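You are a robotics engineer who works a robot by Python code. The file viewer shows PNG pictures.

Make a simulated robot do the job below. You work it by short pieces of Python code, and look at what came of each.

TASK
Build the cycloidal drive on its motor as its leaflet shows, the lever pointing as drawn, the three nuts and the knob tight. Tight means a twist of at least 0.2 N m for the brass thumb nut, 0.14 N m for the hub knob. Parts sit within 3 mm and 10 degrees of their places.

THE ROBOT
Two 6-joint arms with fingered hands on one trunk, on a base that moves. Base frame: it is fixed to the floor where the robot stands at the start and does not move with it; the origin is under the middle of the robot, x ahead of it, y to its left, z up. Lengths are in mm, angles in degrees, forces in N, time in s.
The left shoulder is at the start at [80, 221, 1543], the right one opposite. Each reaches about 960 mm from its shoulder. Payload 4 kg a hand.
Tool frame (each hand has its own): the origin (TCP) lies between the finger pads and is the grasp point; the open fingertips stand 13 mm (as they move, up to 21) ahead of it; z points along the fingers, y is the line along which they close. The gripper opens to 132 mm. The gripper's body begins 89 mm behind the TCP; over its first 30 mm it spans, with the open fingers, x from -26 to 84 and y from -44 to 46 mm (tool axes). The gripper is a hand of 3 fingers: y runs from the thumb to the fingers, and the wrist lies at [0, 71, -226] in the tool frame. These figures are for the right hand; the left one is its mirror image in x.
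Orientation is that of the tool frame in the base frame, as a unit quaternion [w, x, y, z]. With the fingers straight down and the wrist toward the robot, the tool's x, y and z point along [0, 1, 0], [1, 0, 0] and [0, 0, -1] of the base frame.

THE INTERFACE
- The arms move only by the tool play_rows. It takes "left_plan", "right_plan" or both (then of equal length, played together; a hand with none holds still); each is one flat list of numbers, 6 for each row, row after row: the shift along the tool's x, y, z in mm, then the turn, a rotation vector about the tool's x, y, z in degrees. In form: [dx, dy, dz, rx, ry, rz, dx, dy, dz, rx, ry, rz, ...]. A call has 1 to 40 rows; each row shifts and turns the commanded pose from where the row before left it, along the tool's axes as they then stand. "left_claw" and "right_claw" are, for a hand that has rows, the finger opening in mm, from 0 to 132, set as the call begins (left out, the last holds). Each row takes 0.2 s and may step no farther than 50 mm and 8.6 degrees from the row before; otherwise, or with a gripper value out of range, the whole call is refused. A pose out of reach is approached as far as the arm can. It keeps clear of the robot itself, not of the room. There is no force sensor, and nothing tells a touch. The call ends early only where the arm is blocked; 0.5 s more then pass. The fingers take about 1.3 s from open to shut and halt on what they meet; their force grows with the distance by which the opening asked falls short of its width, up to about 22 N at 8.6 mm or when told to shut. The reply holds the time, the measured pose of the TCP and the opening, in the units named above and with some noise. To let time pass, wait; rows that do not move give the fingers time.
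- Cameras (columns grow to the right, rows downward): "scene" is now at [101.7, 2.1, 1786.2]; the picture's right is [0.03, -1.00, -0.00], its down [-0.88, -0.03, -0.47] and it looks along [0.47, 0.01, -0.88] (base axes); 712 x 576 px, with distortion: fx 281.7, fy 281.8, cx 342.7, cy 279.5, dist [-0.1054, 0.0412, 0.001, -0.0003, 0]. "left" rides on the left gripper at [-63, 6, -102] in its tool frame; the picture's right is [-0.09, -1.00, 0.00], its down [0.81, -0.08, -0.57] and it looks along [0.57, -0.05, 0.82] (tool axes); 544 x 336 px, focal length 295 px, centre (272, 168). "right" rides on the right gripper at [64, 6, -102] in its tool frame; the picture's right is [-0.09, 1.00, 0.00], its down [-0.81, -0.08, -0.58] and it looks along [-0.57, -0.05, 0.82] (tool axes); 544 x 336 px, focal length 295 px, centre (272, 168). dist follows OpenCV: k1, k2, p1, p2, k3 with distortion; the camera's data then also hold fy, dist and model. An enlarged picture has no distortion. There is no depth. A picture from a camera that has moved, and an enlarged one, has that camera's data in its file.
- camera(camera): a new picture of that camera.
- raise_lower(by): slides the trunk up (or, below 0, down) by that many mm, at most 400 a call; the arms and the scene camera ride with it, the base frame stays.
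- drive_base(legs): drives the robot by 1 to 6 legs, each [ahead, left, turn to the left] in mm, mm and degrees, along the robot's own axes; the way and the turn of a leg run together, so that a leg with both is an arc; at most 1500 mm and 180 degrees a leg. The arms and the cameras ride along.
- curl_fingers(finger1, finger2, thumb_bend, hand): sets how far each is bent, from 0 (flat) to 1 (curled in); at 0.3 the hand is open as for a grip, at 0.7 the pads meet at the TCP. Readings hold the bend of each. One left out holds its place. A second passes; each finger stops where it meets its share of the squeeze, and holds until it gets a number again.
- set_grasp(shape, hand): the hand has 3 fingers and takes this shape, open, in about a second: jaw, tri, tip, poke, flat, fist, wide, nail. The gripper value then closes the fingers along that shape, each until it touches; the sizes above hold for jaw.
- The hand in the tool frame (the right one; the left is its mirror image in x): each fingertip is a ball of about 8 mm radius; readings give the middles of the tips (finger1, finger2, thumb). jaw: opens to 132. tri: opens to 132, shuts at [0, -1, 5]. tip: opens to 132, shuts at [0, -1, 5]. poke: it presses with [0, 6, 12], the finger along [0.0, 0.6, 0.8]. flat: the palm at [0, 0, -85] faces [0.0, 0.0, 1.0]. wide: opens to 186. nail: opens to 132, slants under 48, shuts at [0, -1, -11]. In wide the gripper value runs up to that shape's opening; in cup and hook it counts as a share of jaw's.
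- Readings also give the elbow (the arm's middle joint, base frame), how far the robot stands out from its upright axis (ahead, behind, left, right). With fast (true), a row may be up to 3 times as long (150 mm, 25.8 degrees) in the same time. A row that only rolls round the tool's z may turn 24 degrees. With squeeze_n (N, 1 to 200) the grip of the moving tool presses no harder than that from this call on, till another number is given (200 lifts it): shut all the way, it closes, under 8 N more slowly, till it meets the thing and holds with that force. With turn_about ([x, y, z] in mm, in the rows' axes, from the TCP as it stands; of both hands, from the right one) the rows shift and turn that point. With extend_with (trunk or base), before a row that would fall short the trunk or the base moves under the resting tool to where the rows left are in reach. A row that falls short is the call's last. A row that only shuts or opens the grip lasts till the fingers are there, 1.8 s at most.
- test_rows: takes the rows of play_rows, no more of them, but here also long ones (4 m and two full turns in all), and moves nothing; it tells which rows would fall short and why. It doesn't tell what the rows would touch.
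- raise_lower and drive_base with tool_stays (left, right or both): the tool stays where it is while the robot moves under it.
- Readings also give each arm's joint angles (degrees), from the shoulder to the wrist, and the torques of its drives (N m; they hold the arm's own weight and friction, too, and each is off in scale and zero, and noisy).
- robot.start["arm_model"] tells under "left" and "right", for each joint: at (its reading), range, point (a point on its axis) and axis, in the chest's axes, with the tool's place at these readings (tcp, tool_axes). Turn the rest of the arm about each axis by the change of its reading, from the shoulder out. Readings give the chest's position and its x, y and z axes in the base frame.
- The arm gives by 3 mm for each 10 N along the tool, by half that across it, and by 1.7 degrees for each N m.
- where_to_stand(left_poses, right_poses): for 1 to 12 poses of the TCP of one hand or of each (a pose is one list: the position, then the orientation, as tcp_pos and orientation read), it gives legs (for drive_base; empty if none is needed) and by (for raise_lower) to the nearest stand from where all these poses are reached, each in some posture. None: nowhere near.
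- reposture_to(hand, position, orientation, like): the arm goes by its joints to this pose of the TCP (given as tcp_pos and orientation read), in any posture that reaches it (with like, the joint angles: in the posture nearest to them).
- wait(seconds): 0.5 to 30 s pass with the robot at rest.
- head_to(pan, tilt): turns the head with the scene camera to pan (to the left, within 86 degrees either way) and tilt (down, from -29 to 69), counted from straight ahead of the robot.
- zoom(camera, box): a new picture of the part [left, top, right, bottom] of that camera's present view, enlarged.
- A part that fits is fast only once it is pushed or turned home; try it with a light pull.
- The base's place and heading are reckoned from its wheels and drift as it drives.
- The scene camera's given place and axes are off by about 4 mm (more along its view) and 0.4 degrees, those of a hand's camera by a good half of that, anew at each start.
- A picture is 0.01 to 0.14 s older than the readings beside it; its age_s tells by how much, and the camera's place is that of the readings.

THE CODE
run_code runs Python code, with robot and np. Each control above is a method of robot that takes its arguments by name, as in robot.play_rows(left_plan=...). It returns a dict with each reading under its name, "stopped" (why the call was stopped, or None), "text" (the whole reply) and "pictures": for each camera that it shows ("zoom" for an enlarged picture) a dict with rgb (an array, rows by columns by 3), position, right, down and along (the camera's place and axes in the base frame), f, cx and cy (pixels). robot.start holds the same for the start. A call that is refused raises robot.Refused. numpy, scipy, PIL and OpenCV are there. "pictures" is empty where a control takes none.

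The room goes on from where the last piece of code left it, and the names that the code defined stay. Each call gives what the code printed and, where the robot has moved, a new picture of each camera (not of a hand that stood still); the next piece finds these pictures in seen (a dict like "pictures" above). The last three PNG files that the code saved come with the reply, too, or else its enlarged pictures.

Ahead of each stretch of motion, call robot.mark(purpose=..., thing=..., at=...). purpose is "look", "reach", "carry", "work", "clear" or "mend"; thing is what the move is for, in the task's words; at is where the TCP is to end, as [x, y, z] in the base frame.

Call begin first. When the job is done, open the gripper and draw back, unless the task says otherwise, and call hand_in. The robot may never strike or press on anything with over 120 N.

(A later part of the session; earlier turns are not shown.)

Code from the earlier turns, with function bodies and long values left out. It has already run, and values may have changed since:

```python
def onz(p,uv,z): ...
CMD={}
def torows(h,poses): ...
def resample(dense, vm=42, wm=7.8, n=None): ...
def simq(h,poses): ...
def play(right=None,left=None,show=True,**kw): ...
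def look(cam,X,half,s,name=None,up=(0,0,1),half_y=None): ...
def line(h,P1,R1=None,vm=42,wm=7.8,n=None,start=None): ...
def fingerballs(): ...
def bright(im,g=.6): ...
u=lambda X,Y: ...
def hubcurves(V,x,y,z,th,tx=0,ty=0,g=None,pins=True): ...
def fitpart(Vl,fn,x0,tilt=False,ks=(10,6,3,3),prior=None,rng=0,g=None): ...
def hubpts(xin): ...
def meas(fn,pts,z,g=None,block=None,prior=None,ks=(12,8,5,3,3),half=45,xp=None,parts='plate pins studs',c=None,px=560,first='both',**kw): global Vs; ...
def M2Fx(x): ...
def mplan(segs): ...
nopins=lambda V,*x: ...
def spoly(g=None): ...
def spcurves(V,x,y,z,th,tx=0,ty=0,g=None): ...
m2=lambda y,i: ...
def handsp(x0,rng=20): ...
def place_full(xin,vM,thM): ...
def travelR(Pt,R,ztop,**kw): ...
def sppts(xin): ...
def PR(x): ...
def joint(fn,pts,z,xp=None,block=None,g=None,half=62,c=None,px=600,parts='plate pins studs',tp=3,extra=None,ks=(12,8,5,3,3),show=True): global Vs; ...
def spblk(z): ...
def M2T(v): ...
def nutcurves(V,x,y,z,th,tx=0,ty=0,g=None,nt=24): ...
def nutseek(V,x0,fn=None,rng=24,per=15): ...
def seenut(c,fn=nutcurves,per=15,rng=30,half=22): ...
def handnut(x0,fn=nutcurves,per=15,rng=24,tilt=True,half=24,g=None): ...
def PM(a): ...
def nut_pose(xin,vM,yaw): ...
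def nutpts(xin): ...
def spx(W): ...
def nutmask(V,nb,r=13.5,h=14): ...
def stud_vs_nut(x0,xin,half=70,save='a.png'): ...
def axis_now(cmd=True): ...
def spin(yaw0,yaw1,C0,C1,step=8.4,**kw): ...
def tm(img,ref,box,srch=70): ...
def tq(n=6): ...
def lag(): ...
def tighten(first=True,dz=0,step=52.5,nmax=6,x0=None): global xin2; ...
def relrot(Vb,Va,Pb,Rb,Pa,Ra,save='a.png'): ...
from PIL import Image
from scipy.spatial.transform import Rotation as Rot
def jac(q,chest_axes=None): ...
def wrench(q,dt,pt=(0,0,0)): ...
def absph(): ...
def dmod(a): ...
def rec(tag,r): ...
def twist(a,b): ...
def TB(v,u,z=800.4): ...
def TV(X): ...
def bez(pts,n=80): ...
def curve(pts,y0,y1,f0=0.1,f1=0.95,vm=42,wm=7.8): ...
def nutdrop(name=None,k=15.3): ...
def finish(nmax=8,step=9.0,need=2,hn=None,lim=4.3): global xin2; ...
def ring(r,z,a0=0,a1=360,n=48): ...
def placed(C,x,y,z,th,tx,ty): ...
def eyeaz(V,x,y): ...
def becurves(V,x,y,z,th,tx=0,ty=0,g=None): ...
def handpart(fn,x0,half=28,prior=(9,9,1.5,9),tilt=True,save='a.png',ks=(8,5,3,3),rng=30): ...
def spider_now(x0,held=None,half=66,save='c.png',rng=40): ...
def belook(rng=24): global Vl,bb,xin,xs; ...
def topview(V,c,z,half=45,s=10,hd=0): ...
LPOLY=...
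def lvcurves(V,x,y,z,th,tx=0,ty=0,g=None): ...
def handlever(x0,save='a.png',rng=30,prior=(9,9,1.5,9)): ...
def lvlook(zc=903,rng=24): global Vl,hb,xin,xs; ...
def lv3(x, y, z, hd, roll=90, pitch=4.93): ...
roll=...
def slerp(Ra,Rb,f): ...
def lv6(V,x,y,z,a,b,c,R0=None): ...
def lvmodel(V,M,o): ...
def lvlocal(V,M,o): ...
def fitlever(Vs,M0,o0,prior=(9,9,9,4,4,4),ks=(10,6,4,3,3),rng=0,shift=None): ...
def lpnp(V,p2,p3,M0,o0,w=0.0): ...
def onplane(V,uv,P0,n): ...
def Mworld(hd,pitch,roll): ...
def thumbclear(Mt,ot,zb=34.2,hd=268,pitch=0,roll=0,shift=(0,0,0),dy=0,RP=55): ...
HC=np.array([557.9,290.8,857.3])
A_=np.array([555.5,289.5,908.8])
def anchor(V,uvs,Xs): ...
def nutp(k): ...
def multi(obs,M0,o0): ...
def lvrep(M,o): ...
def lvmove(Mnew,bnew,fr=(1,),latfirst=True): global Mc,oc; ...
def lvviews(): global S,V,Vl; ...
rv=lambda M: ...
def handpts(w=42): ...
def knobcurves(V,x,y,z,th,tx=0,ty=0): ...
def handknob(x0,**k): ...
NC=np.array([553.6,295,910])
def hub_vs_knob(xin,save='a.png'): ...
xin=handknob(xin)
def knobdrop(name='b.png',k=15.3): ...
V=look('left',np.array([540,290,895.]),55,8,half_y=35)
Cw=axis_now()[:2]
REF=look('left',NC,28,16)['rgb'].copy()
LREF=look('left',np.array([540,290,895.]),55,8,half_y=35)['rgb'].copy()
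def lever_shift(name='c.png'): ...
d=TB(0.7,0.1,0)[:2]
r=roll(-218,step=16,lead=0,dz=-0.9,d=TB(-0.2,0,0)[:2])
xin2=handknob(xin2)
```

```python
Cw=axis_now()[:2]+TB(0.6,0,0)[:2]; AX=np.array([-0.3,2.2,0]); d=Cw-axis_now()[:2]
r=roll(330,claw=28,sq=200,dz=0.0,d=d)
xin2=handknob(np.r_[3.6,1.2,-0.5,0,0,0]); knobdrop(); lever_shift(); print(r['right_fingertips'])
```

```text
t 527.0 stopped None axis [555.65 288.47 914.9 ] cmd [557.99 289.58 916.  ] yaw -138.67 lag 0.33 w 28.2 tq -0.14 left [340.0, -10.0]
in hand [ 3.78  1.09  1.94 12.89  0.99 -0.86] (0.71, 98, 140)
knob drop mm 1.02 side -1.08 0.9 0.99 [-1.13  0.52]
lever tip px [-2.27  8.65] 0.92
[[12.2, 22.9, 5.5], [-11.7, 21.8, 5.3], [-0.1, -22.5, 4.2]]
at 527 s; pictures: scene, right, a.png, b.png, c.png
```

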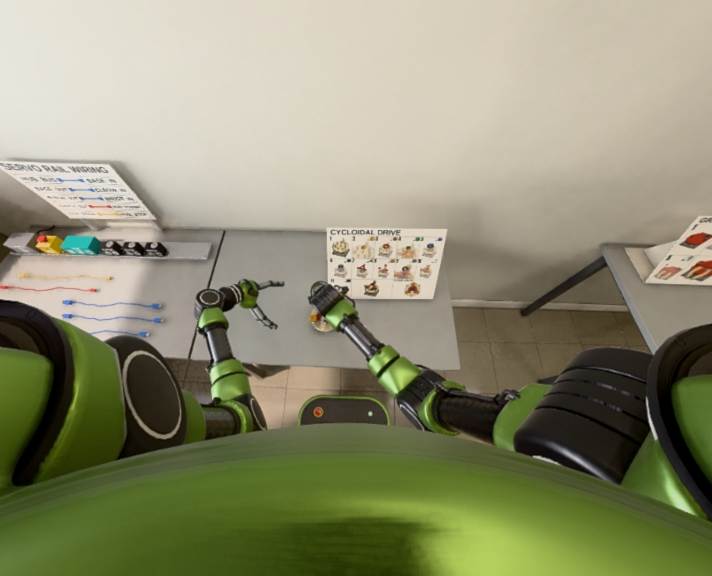

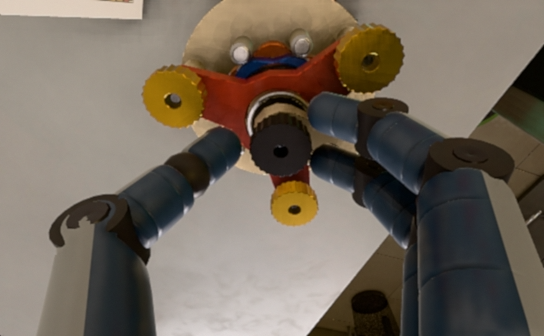

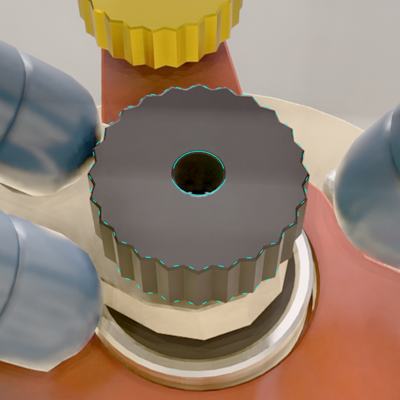

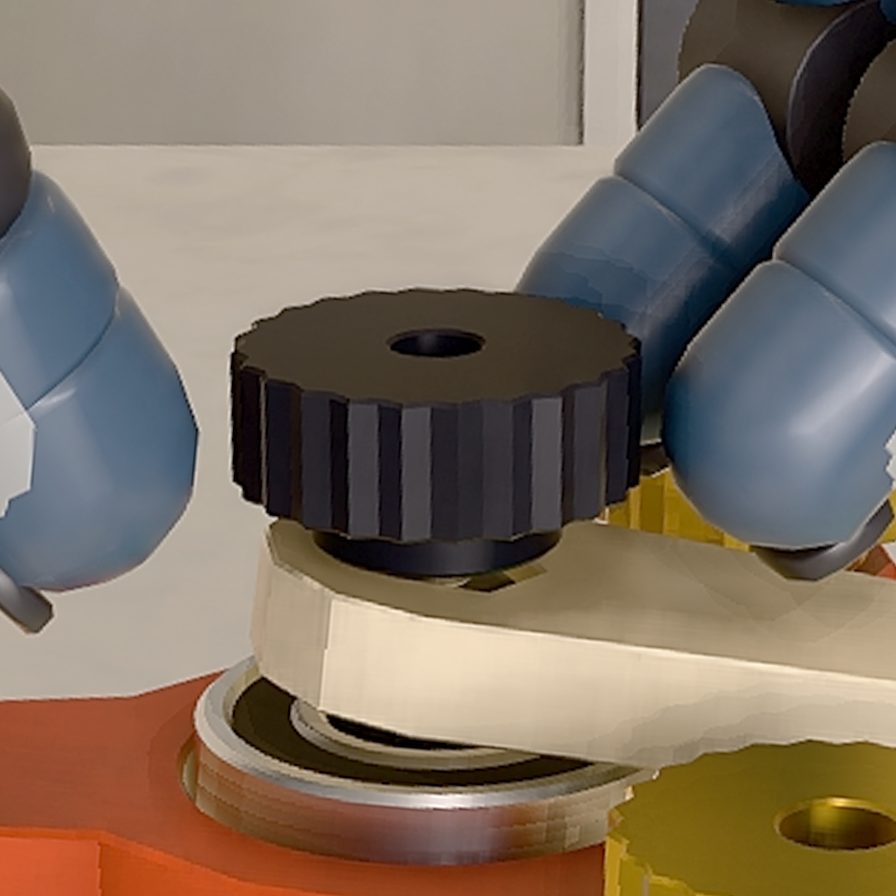

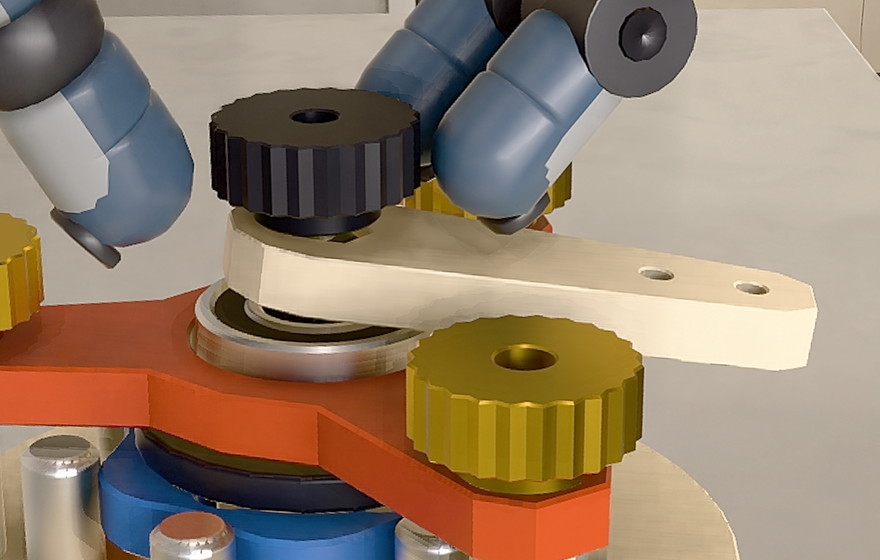

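```python
REF=look('left',NC,28,16)['rgb'].copy(); BOXA=(372,318,500,368)
r=roll(-331,step=18,claw=0,sq=10,dz=0.4); dr=knobdrop(); a=lever_shift(); xin2=handknob(xin2+[0.7,0,-2,0,0,0])
if not r['stopped'] and abs(a[1])<30:
    r=roll(331,claw=28,sq=200,dz=-0.2)
    xin2=handknob(np.r_[3.6,1.2,0.8,0,0,0]); dr=knobdrop(); a=lever_shift()
```

```text
t 532.7 stopped None axis [553.77 287.13 914.81] cmd [557.99 289.58 916.4 ] yaw -109.81 lag 0.19 w 19.2 tq -0.03 left [10.0, -340.0]
knob drop mm 0.08 side 1.44 0.91 0.98 [ 0.41 -1.1 ]
lever tip px [ 3.69 19.76] 0.78
in hand [ 3.69  0.71  1.29 15.4   2.98 -1.57] (0.68, 61, 90)
t 537.3 stopped None axis [556.05 288.18 915.5 ] cmd [557.99 289.58 916.2 ] yaw -138.77 lag 0.23 w 28.8 tq -0.16 left [340.0, -10.0]
in hand [ 3.81  0.46  0.23 -0.36  1.31 -0.94] (0.73, 106, 140)
knob drop mm 0.71 side -0.14 0.98 0.99 [-0.22  0.47]
lever tip px [-2.33 11.26] 0.89
at 537 s; pictures: scene, a.png, b.png, c.png
```

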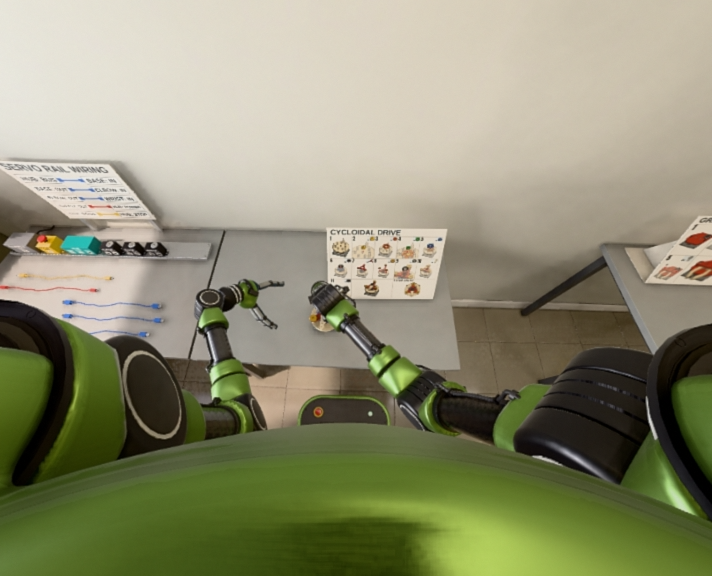

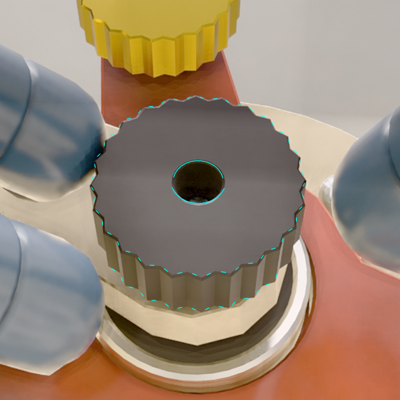

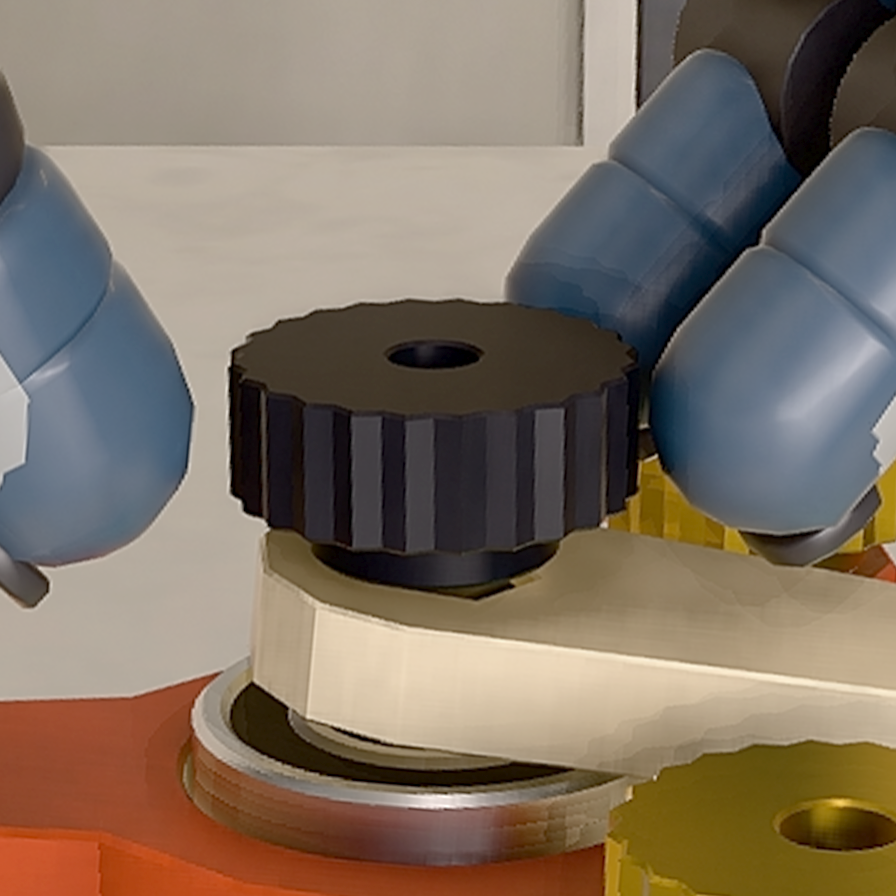

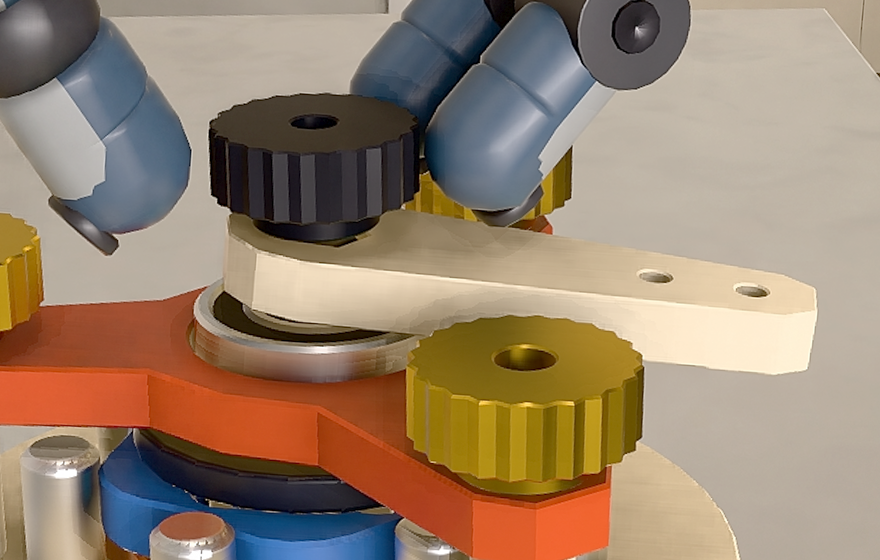

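```python
S=look('scene',np.array([548,287,895.]),70,6,'a.png')
Vr=look('right',np.array([545,286,895.]),70,6); Image.fromarray(bright(Vr['rgb'],.7)).save('b.png')
```

```text
at 537 s; pictures: a.png, b.png
```

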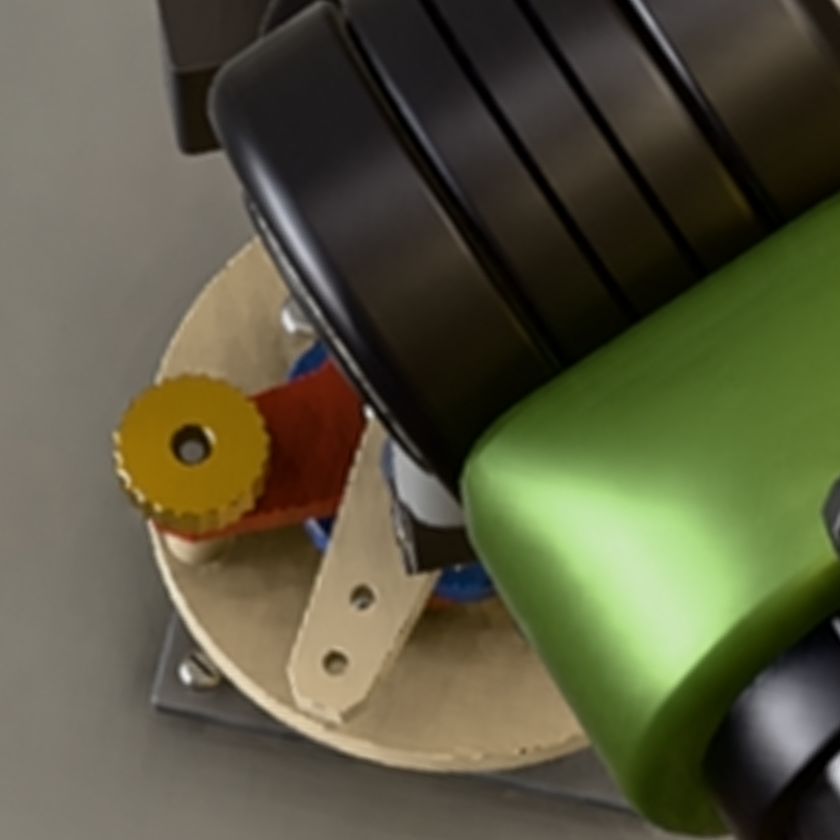

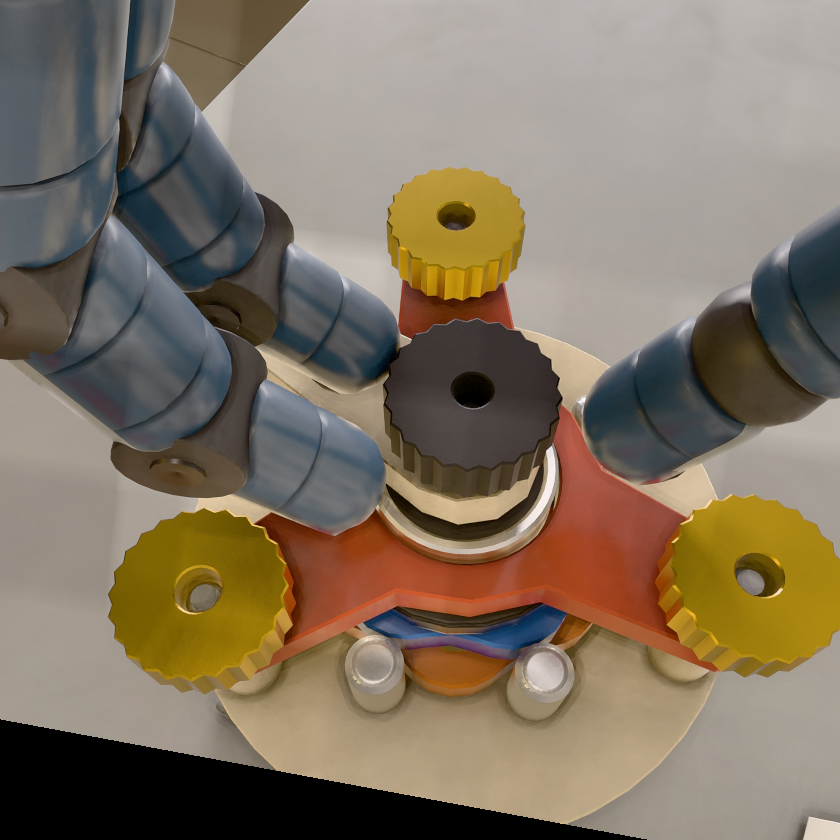

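```python
n1=onz(S,(190,443),901.5); hub=n1[:2]-47*np.array([np.cos(np.radians(137.1)),np.sin(np.radians(137.1))])
for uv,z in (((362,597),897.0),((335,661),896.2)):
    p=onz(S,uv,z)[:2]-hub; print(np.linalg.norm(p),np.degrees(np.arctan2(p[1],p[0]))%360)
print(hub,A_)
```

```text
42.63143114628377 187.18641448775386
54.32449399412425 187.30623154635174
[557.82 284.71] [555.5 289.5 908.8]
at 537 s; pictures: none, as the robot has not moved
```

```python
print(np.round(fingerballs(),0)); print(LPOLY)
Lp=robot.camera(camera='left')['pictures']['left']; Image.fromarray(bright(Lp['rgb'],.7)).resize((1088,672)).save('a.png')
print(TV(A_),TV(CMD['left'][0]))
```

```text
[[  13.   23.    4.    9.]
 [  13.   25.    2.    9.]
 [  13.   27.    0.    9.]
 [  13.   29.   -2.    9.]
 [  13.   31.   -4.    9.]
 [  13.   32.   -6.    9.]
 [  13.   34.   -8.   10.]
 [  13.   36.  -10.   10.]
 [  13.   38.  -12.   11.]
 [  13.   38.  -12.   11.]
 [  13.   39.  -16.   11.]
 [  13.   40.  -20.   11.]
 [  13.   41.  -24.   11.]
 [  13.   42.  -29.   11.]
 [  13.   42.  -33.   11.]
 [  13.   43.  -37.   11.]
 [  13.   44.  -41.   12.]
 [  13.   45.  -46.   12.]
 [  13.   45.  -46.   12.]
 [  13.   45.  -52.   12.]
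 [  13.   45.  -59.   12.]
 [  13.   46.  -66.   12.]
 [  13.   46.  -73.   12.]
 [  13.   46.  -80.   12.]
 [  13.   46.  -87.   12.]
 [  13.   46.  -94.   13.]
 [  13.   46. -101.   13.]
 [  -9.   22.    4.    9.]
 [  -9.   24.    2.    9.]
 [  -9.   26.   -0.    9.]
 [  -9.   28.   -2.    9.]
 [  -9.   30.   -4.    9.]
 [  -9.   32.   -6.    9.]
 [  -9.   34.   -8.   10.]
 [  -9.   36.  -10.   10.]
 [  -9.   37.  -12.   11.]
 [  -9.   37.  -12.   11.]
 [  -9.   38.  -16.   11.]
 [  -9.   39.  -20.   11.]
 [  -9.   40.  -25.   11.]
 [  -9.   41.  -29.   11.]
 [  -9.   42.  -33.   11.]
 [  -9.   43.  -38.   11.]
 [  -9.   44.  -42.   12.]
 [  -9.   44.  -46.   12.]
 [  -9.   44.  -46.   12.]
 [  -9.   45.  -53.   12.]
 [  -9.   45.  -60.   12.]
 [  -9.   45.  -66.   12.]
 [  -9.   45.  -73.   12.]
 [  -9.   46.  -80.   12.]
 [  -9.   46.  -87.   12.]
 [  -9.   46.  -94.   13.]
 [  -9.   46. -101.   13.]
 [   1.  -22.    3.    9.]
 [   1.  -23.    2.    9.]
 [   1.  -24.   -0.    9.]
 [   1.  -25.   -2.    9.]
 [   1.  -26.   -4.    9.]
 [   1.  -28.   -6.    9.]
 [   1.  -29.   -8.   10.]
 [   1.  -30.  -10.   10.]
 [   1.  -32.  -12.   11.]
 [   1.  -32.  -12.   11.]
 [   1.  -34.  -16.   11.]
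 [   1.  -37.  -20.   11.]
 [   1.  -40.  -24.   11.]
 [   1.  -42.  -28.   11.]
 [   1.  -45.  -32.   11.]
 [   1.  -48.  -36.   11.]
 [   1.  -51.  -40.   12.]
 [   1.  -54.  -45.   12.]
 [   1.  -54.  -45.   12.]
 [   1.  -52.  -52.   12.]
 [   1.  -51.  -59.   12.]
 [   1.  -50.  -66.   12.]
 [   1.  -48.  -73.   12.]
 [   1.  -47.  -80.   12.]
 [   1.  -46.  -87.   12.]
 [   2.  -45.  -94.   13.]
 [   2.  -44. -101.   13.]]
[[  0.    12.  ]
 [ -6.    10.39]
 [-10.39   6.  ]
 [-12.     0.  ]
 [-10.39  -6.  ]
 [ -6.   -10.39]
 [ -0.   -12.  ]
 [ 58.    -7.  ]
 [ 62.    -4.  ]
 [ 62.     4.  ]
 [ 58.     7.  ]]
[616.26 112.29 908.8 ] [614.29 272.64 957.6 ]
at 537 s; pictures: a.png
```

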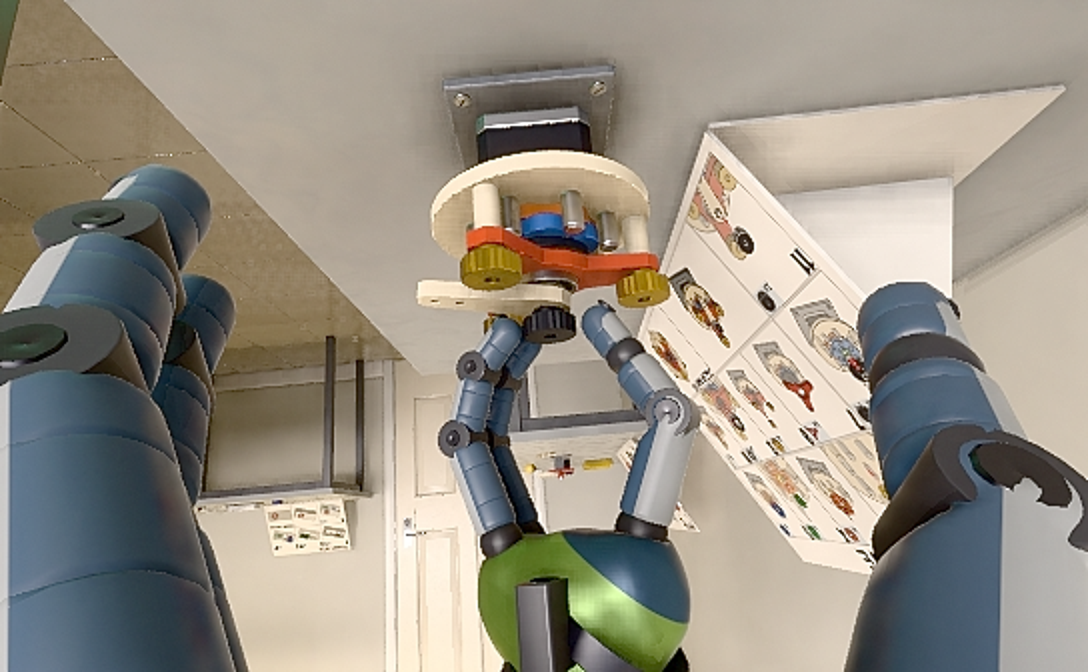

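```python
def Rleft(az,el):
    zh=TB(np.cos(np.radians(az)),np.sin(np.radians(az)),0); z=zh*np.cos(np.radians(el))-np.array([0,0,np.sin(np.radians(el))])
    y=np.cross(zh,[0,0,1.]); x=np.cross(y,z); return np.c_[x,y,z]
RL=Rleft(-70,40); print(RL, CMD['left'][1])
TH=np.array([0.1,-75.2,4.1])
HL=np.array([555.0,291.5,0])
def Lpose(v,u,z): return HL+TB(v,u,z)-RL@TH
def leftballs():
    B=[]
    for x0,sg in ((0,-1),(12,1),(-12,1)):
        ch=[[x0,75*sg,4],[x0,73*sg,-18],[x0,68*sg,-52],[x0,45*sg,-100]]
        for a,b,r0,r1 in zip(ch[:-1],ch[1:],(9,12,13),(12,13,14)):
            for s in np.linspace(0,1,6): B.append(np.r_[np.array(a)*(1-s)+np.array(b)*s,r0+(r1-r0)*s])
    B+= [[0,0,-120,48],[-64,6,-102,24],[0,20,-165,42],[0,71,-226,48]]
    return np.array(B,float)
env_h=np.array([-15,0,12,45,75,85,130,150,180,280]); env_r=np.array([30,38,54,68,66,92,92,80,118,118])
EV=np.array([[np.interp(h,env_h,env_r),h+914] for h in np.arange(-15,280,2.)])
def clr(P,R):
    B=leftballs(); X=B[:,:3]@R.T+P; rr=np.linalg.norm(X[:,:2]-HL[:2],axis=1)
    d1=(np.linalg.norm(np.c_[rr,X[:,2]][:,None]-EV[None],axis=2).min(1)-B[:,3]).min()
    n1=HL+TB(-23.5,40.7,0); dr=np.maximum(0,np.linalg.norm(X[:,:2]-n1[:2],axis=1)-13); dz=np.maximum(0,X[:,2]-901.5)
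    return round(d1,1),round((np.hypot(dr,dz)-B[:,3]).min(),1),round((X[:,2]-B[:,3]).min())
print(clr(Lpose(-53,15.6,896),RL))
P0,R0=CMD['left']; P1=Lpose(-56,38,897)
B=bez([P0,P0+TB(-60,-20,-5),P1-RL[:,2]*45,P1],80); from scipy.spatial.transform import Slerp
sl=Slerp([0,1],Rot.from_matrix([Rot.from_matrix(R0).as_matrix(),RL])); s=np.linspace(0,1,80); g=np.clip(s/0.85,0,1); g=g*g*(3-2*g)
psL=resample([(p,sl(k).as_matrix()) for p,k in zip(B,g)],vm=30); print(len(psL),[clr(*p) for p in psL])
t=robot.test_rows(left_plan=torows('left',psL+[(Lpose(-53,15.6,896),RL)])); print(t['text'])
print(simq('left',psL+[(Lpose(-53,15.6,896),RL)]).round(0))
```

```text
[[ 0.39 -0.8   0.46]
 [-0.51 -0.6  -0.61]
 [ 0.77  0.   -0.64]] [[ 0.08 -0.97  0.23]
 [-0.8  -0.2  -0.57]
 [ 0.6  -0.14 -0.79]]
(np.float64(9.5), np.float64(14.2), 878)
10 [(np.float64(68.3), np.float64(114.2), 927), (np.float64(59.6), np.float64(114.3), 926), (np.float64(48.4), np.float64(98.3), 922), (np.float64(41.2), np.float64(78.5), 919), (np.float64(34.1), np.float64(59.5), 914), (np.float64(28.4), np.float64(41.9), 909), (np.float64(24.6), np.float64(26.5), 902), (np.float64(21.2), np.float64(15.2), 891), (np.float64(20.7), np.float64(11.8), 882), (np.float64(20.3), np.float64(10.8), 879)]
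left hand would fall short: row 6, 7, 8, 9, 10, 11 (row 6: the arm would meet the robot's body; short by 5.0 mm and 1.0 degrees; another posture of the arm reaches the last pose; with extend_with the robot looks for a place from which the rows are in reach)
left fingertips at the last pose, as now bent (base frame): [[376.0, 206.0, 886.0], [385.0, 194.0, 904.0], [499.0, 290.0, 896.0]]
[[ 29.  -6.  88.  59. -67. 139.   0.]
 [ 30.  -8.  90.  60. -67. 140.   0.]
 [ 30. -13.  93.  61. -64. 141.   0.]
 [ 30. -17.  95.  62. -60. 143.   0.]
 [ 29. -22.  96.  64. -55. 145.   0.]
 [ 27. -26.  97.  67. -49. 147.   0.]
 [ 22. -29.  96.  70. -42. 148.   0.]
 [ 15. -31.  94.  75. -33. 148.   0.]
 [  9. -30.  93.  79. -28. 147.   0.]
 [  7. -30.  92.  80. -26. 147.   0.]
 [ -3. -30.  91.  81. -17. 151.   0.]]
at 537 s; pictures: scene
```

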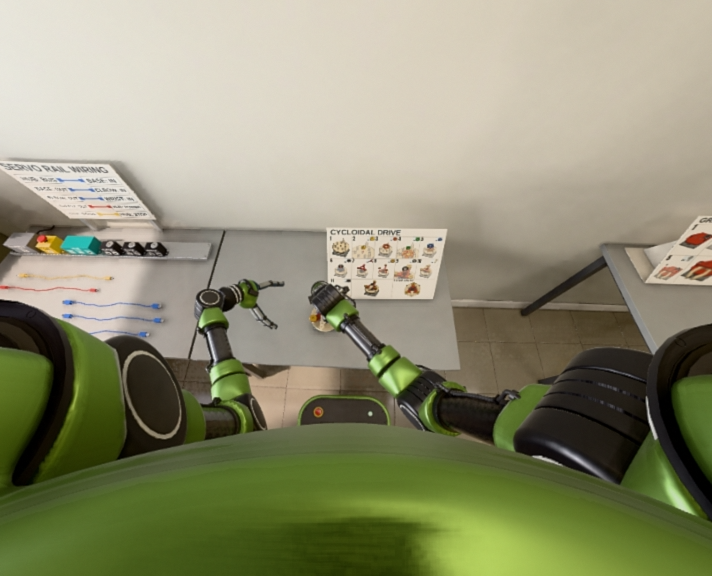

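```python
for az_,el_ in ((-90,40),(-90,50),(-85,40),(-85,50),(-80,40),(-80,30),(-90,30),(-95,40)):
    RL=Rleft(az_,el_); Pe=Lpose(-53,14,896)
    t=robot.test_rows(left_plan=torows('left',line('left',Pe,RL)))
    print(az_,el_,clr(Pe,RL),t['text'][:110].split('\n')[0],simq('left',line('left',Pe,RL))[-1].round(0))
```

```text
-90 40 (np.float64(5.4), np.float64(9.9), 878) every row is in reach [ 16. -22.  87.  71. -52. 142.   0.]
-90 50 (np.float64(1.6), np.float64(11.8), 879) every row is in reach [  7. -25.  94.  59. -42. 151.   0.]
-85 40 (np.float64(6.5), np.float64(11.3), 878) every row is in reach [ 13. -24.  89.  73. -45. 144.   0.]
-85 50 (np.float64(2.6), np.float64(12.8), 879) every row is in reach [  4. -27.  95.  57. -35. 157.   0.]
-80 40 (np.float64(7.5), np.float64(12.6), 878) every row is in reach [  9. -27.  90.  76. -37. 146.   0.]
-80 30 (np.float64(11.0), np.float64(11.6), 870) every row is in reach [ 17. -23.  81.  87. -48. 136.   0.]
-90 30 (np.float64(9.3), np.float64(8.3), 870) every row is in reach [ 22. -18.  78.  79. -61. 137.   0.]
-95 40 (np.float64(4.2), np.float64(8.6), 878) every row is in reach [ 18. -19.  85.  69. -58. 140.   0.]
at 537 s; pictures: scene
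```

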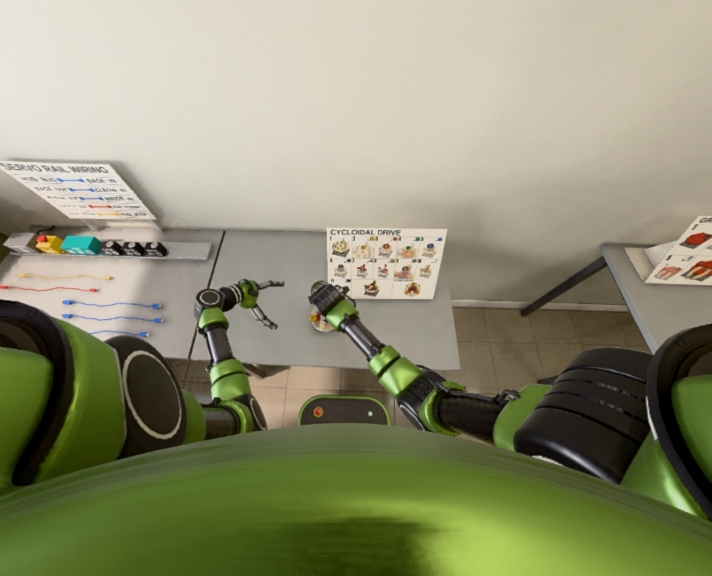

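```python
RL=Rleft(-80,30)
P0,R0=CMD['left']; P1=Lpose(-56,38,896)
B=bez([P0,P0+TB(-60,-20,-10),P1-RL[:,2]*40+TB(-4,0,0),P1],80)
sl=Slerp([0,1],Rot.from_matrix([Rot.from_matrix(R0).as_matrix(),RL])); s=np.linspace(0,1,80); g=np.clip(s/0.85,0,1); g=g*g*(3-2*g)
psL=resample([(p,sl(k).as_matrix()) for p,k in zip(B,g)],vm=30); print(len(psL),[tuple(map(float,clr(*p))) for p in psL])
lp=torows('left',psL+[(Lpose(-53,14,896),RL)]); n=len(lp)//6
t=robot.test_rows(left_plan=lp+[0]*6*18,right_plan=[0]*6*n+[0,0,0,0,0,331/18]*18); print(t['text'])
```

```text
10 [(68.6, 114.1, 927.0), (60.7, 114.6, 924.0), (50.8, 97.6, 919.0), (44.8, 77.0, 914.0), (35.9, 57.2, 908.0), (30.0, 38.8, 902.0), (25.8, 23.3, 894.0), (23.3, 13.6, 879.0), (22.9, 11.6, 872.0), (22.4, 10.8, 870.0)]
every row is in reach
left fingertips at the last pose, as now bent (base frame): [[364.0, 225.0, 885.0], [370.0, 215.0, 906.0], [499.0, 289.0, 896.0]]
right fingertips at the last pose, as now bent (base frame): [[560.0, 265.0, 910.0], [538.0, 274.0, 910.0], [564.0, 311.0, 911.0]]
at 537 s; pictures: scene
```

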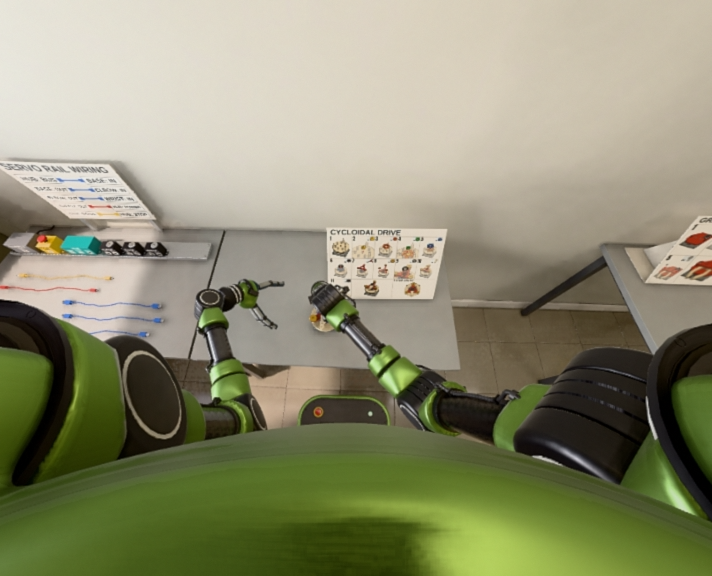

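```python
robot.mark(purpose='reach',thing='lever',at=[float(v) for v in np.round(Lpose(-53,16,896))])
r=play(left=psL)
S=look('scene',np.array([520,290,895.]),70,6,'a.png')
Vl=look('left',HL+TB(-42,18,896),42,11,half_y=30); Image.fromarray(bright(Vl['rgb'],.7)).save('b.png')
```

```text
left t 540.4 pos [421.5 279.5 898.7] err [-0.24 -0.57  0.74] rot err [-0.15  0.05 -0.06] yaw -152.7 w 131.9
at 540 s; pictures: scene, left, a.png, b.png
```

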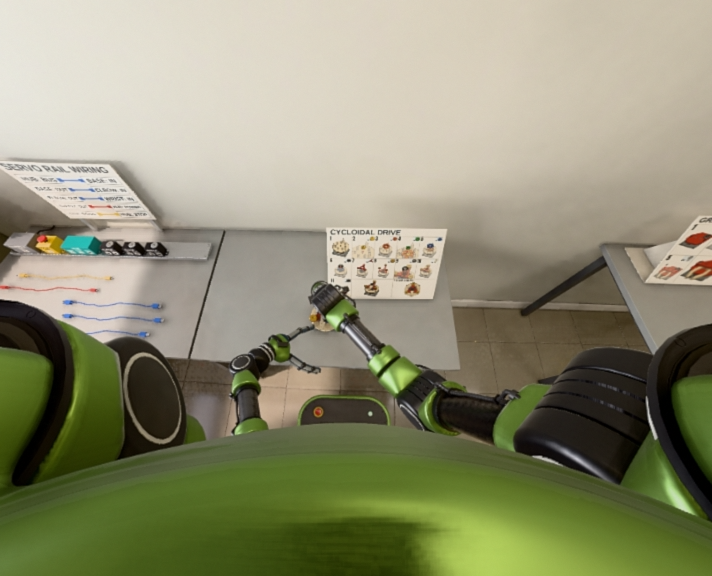

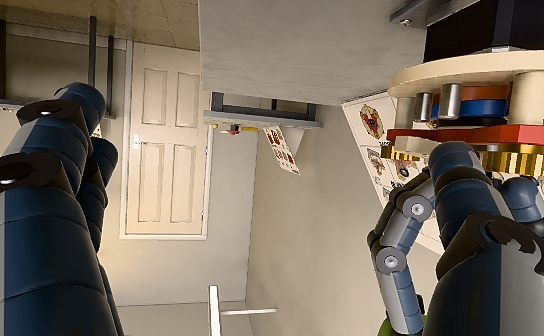

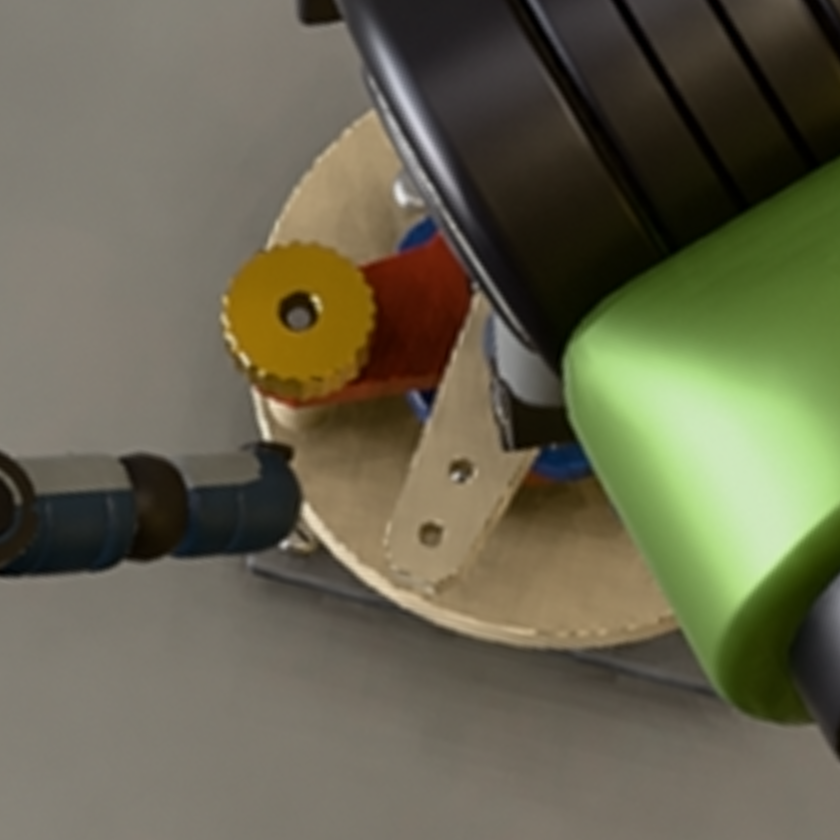

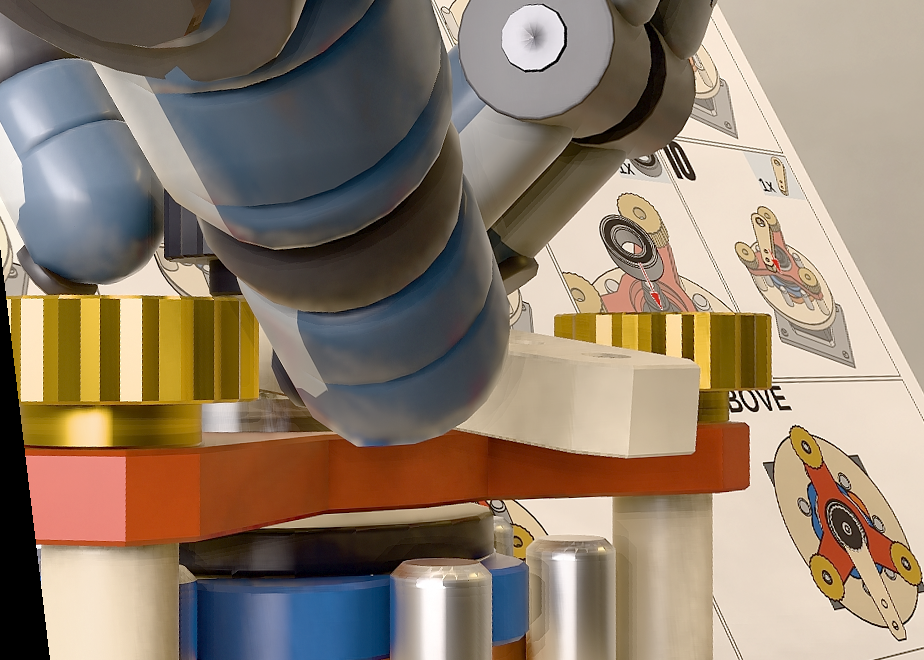

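```python
def lever_from_scene(S,nut,h1,h2,z=(898.5,898.2)):
    n1=onz(S,nut,901.5); hub=n1[:2]-47*np.array([np.cos(np.radians(137.1)),np.sin(np.radians(137.1))])
    for uv,zz in zip((h1,h2),z):
        p=onz(S,uv,zz)[:2]-hub; print(round(np.linalg.norm(p),1),round(np.degrees(np.arctan2(p[1],p[0]))%360,1))
    return np.r_[hub,0]
hb=lever_from_scene(S,(298,311),(461,469),(431,533),z=(897.5,896.7))
print('thumb centre',TV(onz(S,(251,499),898.5)-hb),'front',TV(onz(S,(301,493),898.5)-hb))
```

```text
42.4 187.0
54.4 187.2
thumb centre [-56.41  39.49 898.5 ] front [-53.2   31.82 898.5 ]
at 540 s; pictures: none, as the robot has not moved
```

```python
robot.mark(purpose='work',thing='lever',at=[float(v) for v in np.round(CMD['left'][0]+TB(2,-24.5,-3.2))])
P,R=CMD['left']; PL0=P.copy(); tauL0=np.array(r['left_joint torques'])
r=play(left=[(P+TB(*d),R) for d in ((0.5,-4,-1.5),(1.5,-11,-3.0),(2,-15.5,-3.2),(2,-19,-3.2),(2,-21.5,-3.2))])
print(np.array(r['left_joint torques'])-tauL0, r['left_fingertips'])
S=look('scene',np.array([520,290,895.]),70,6,'a.png')
Vl=look('left',HL+TB(-42,8,896),42,11,half_y=30); Image.fromarray(bright(Vl['rgb'],.7)).save('b.png')
```

```text
left t 541.8 pos [429.9 259.6 893.9] err [-0.11 -0.52 -0.86] rot err [-0.15  0.05 -0.06] yaw -152.7 w 131.9
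[-0.57 -0.33  0.29 -0.43 -0.02 -0.05 -0.1 ] [[-11.7, 74.3, 4.8], [13.2, 73.7, 4.6], [0.2, -75.6, 4.1]]
at 542 s; pictures: scene, left, a.png, b.png
```

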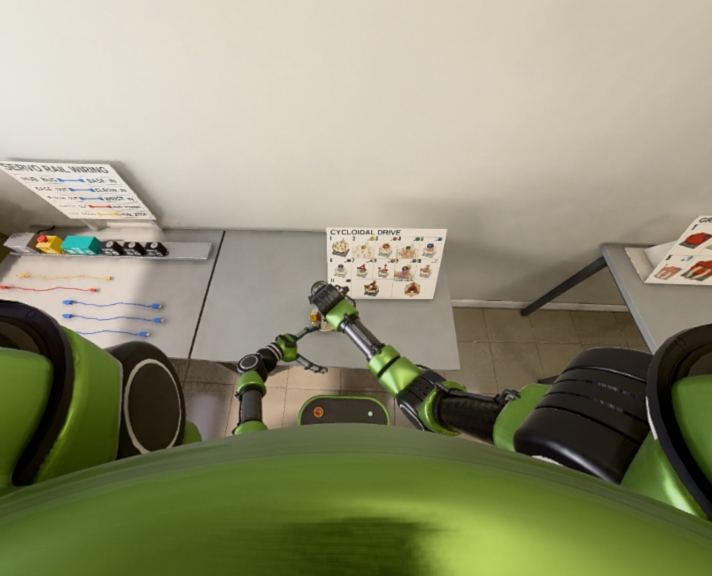

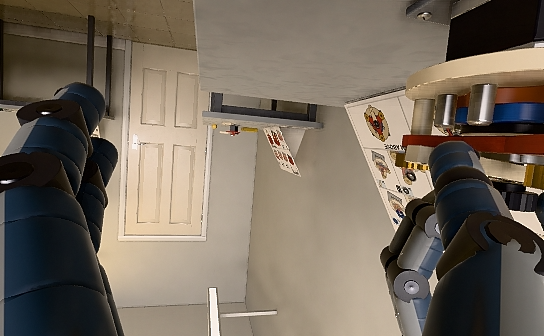

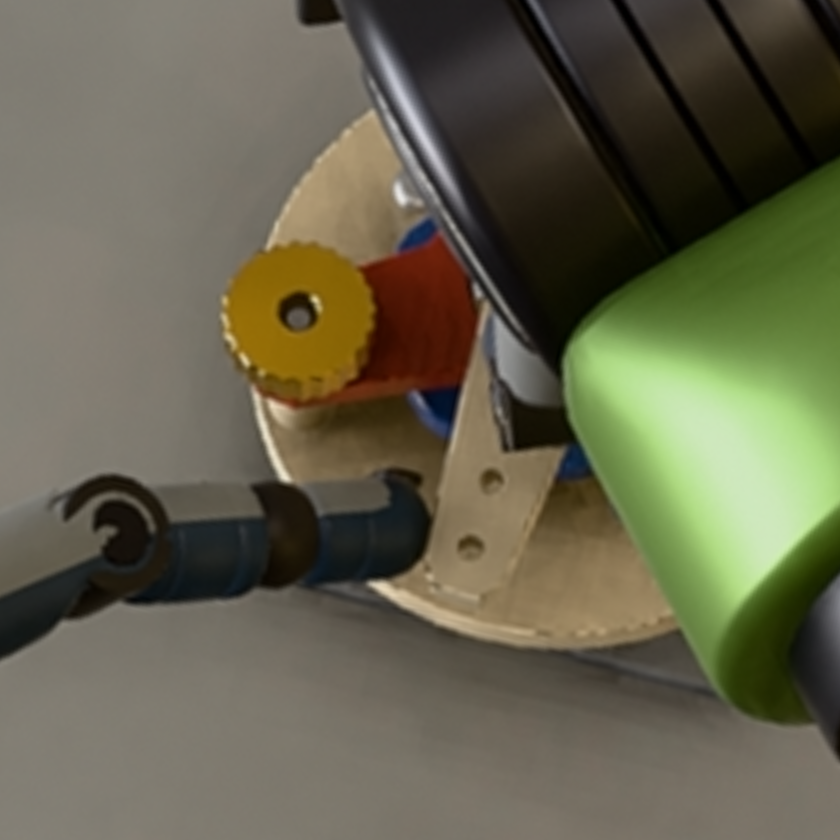

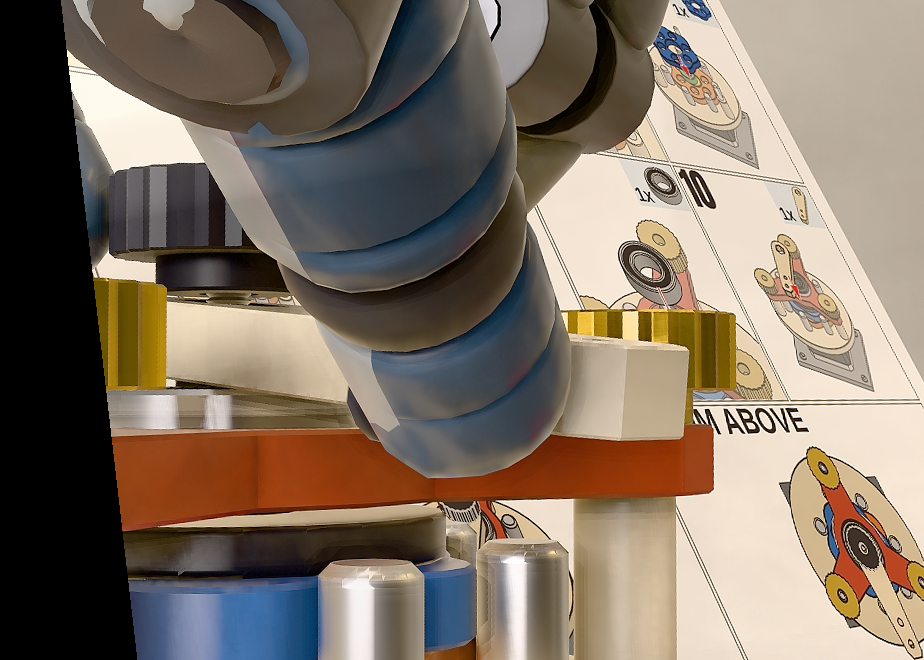

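```python
hb=lever_from_scene(S,(298,311),(491,480),(470,546),z=(897.5,896.9))
print('thumb front',TV(onz(S,(431,522),894.5)-hb))
xin2=handknob(np.r_[3.6,0.8,0.2,0,0,0])
Vl=look('left',HL+TB(-10,0,897),24,18,half_y=20); Image.fromarray(bright(Vl['rgb'],.7)).save('b.png')
```

```text
42.3 194.2
54.2 194.5
thumb front [-51.02  10.12 894.5 ]
in hand [ 3.8   1.07  0.76  4.17  1.54 -0.95] (0.74, 102, 140)
at 542 s; pictures: a.png, b.png
```

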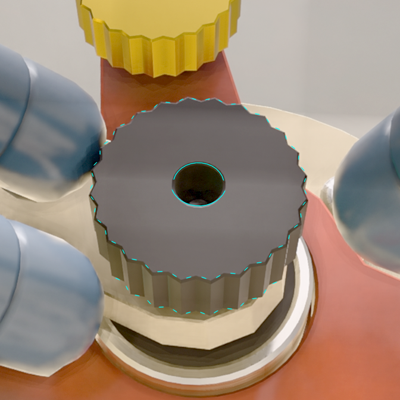

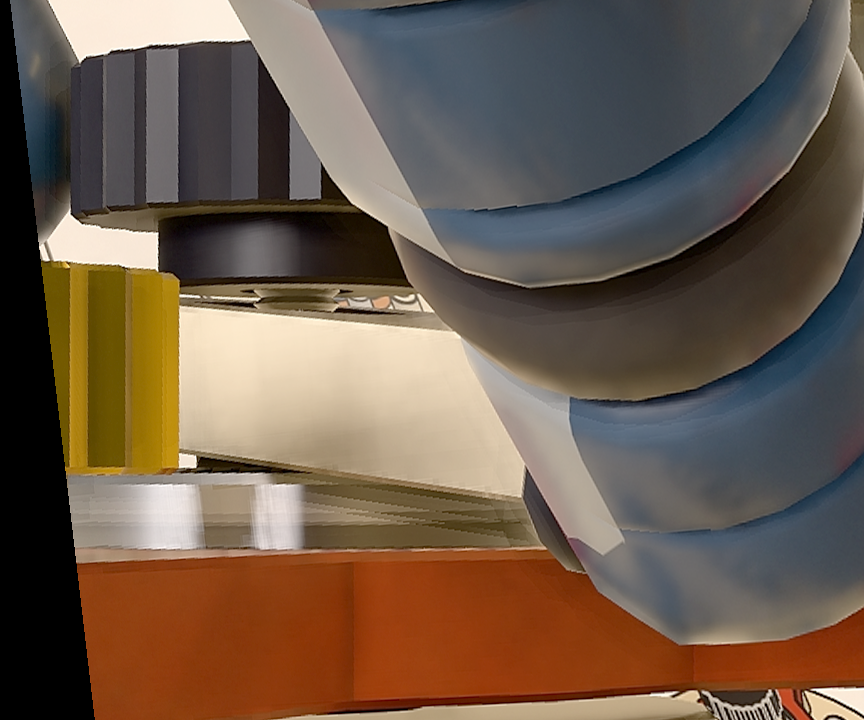

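```python
P,R=CMD['left']
r=play(left=[(P+TB(0,-2.8,0.6),R)]); print(np.array(r['left_joint torques'])-tauL0, r['left_fingertips'])
S=look('scene',np.array([520,290,895.]),70,6,'c.png')
xin2=handknob(xin2)
def sideview(name='b.png'):
    V=look('left',HL+TB(-25,0,897),40,11,half_y=22); Image.fromarray(bright(V['rgb'],.7)).save(name); return V
Vl=sideview()
```

```text
left t 542.4 pos [429.5 256.5 896.2] err [-1.33 -0.95  0.84] rot err [-0.15  0.05 -0.06] yaw -152.7 w 131.9
[ 0.43  0.28  0.2  -0.02 -0.03  0.   -0.05] [[-11.7, 74.3, 4.8], [13.2, 73.7, 4.6], [0.2, -75.6, 4.1]]
in hand [ 3.57  1.16  0.74  5.7   1.5  -1.16] (0.78, 101, 139)
at 542 s; pictures: scene, c.png, a.png, b.png
```

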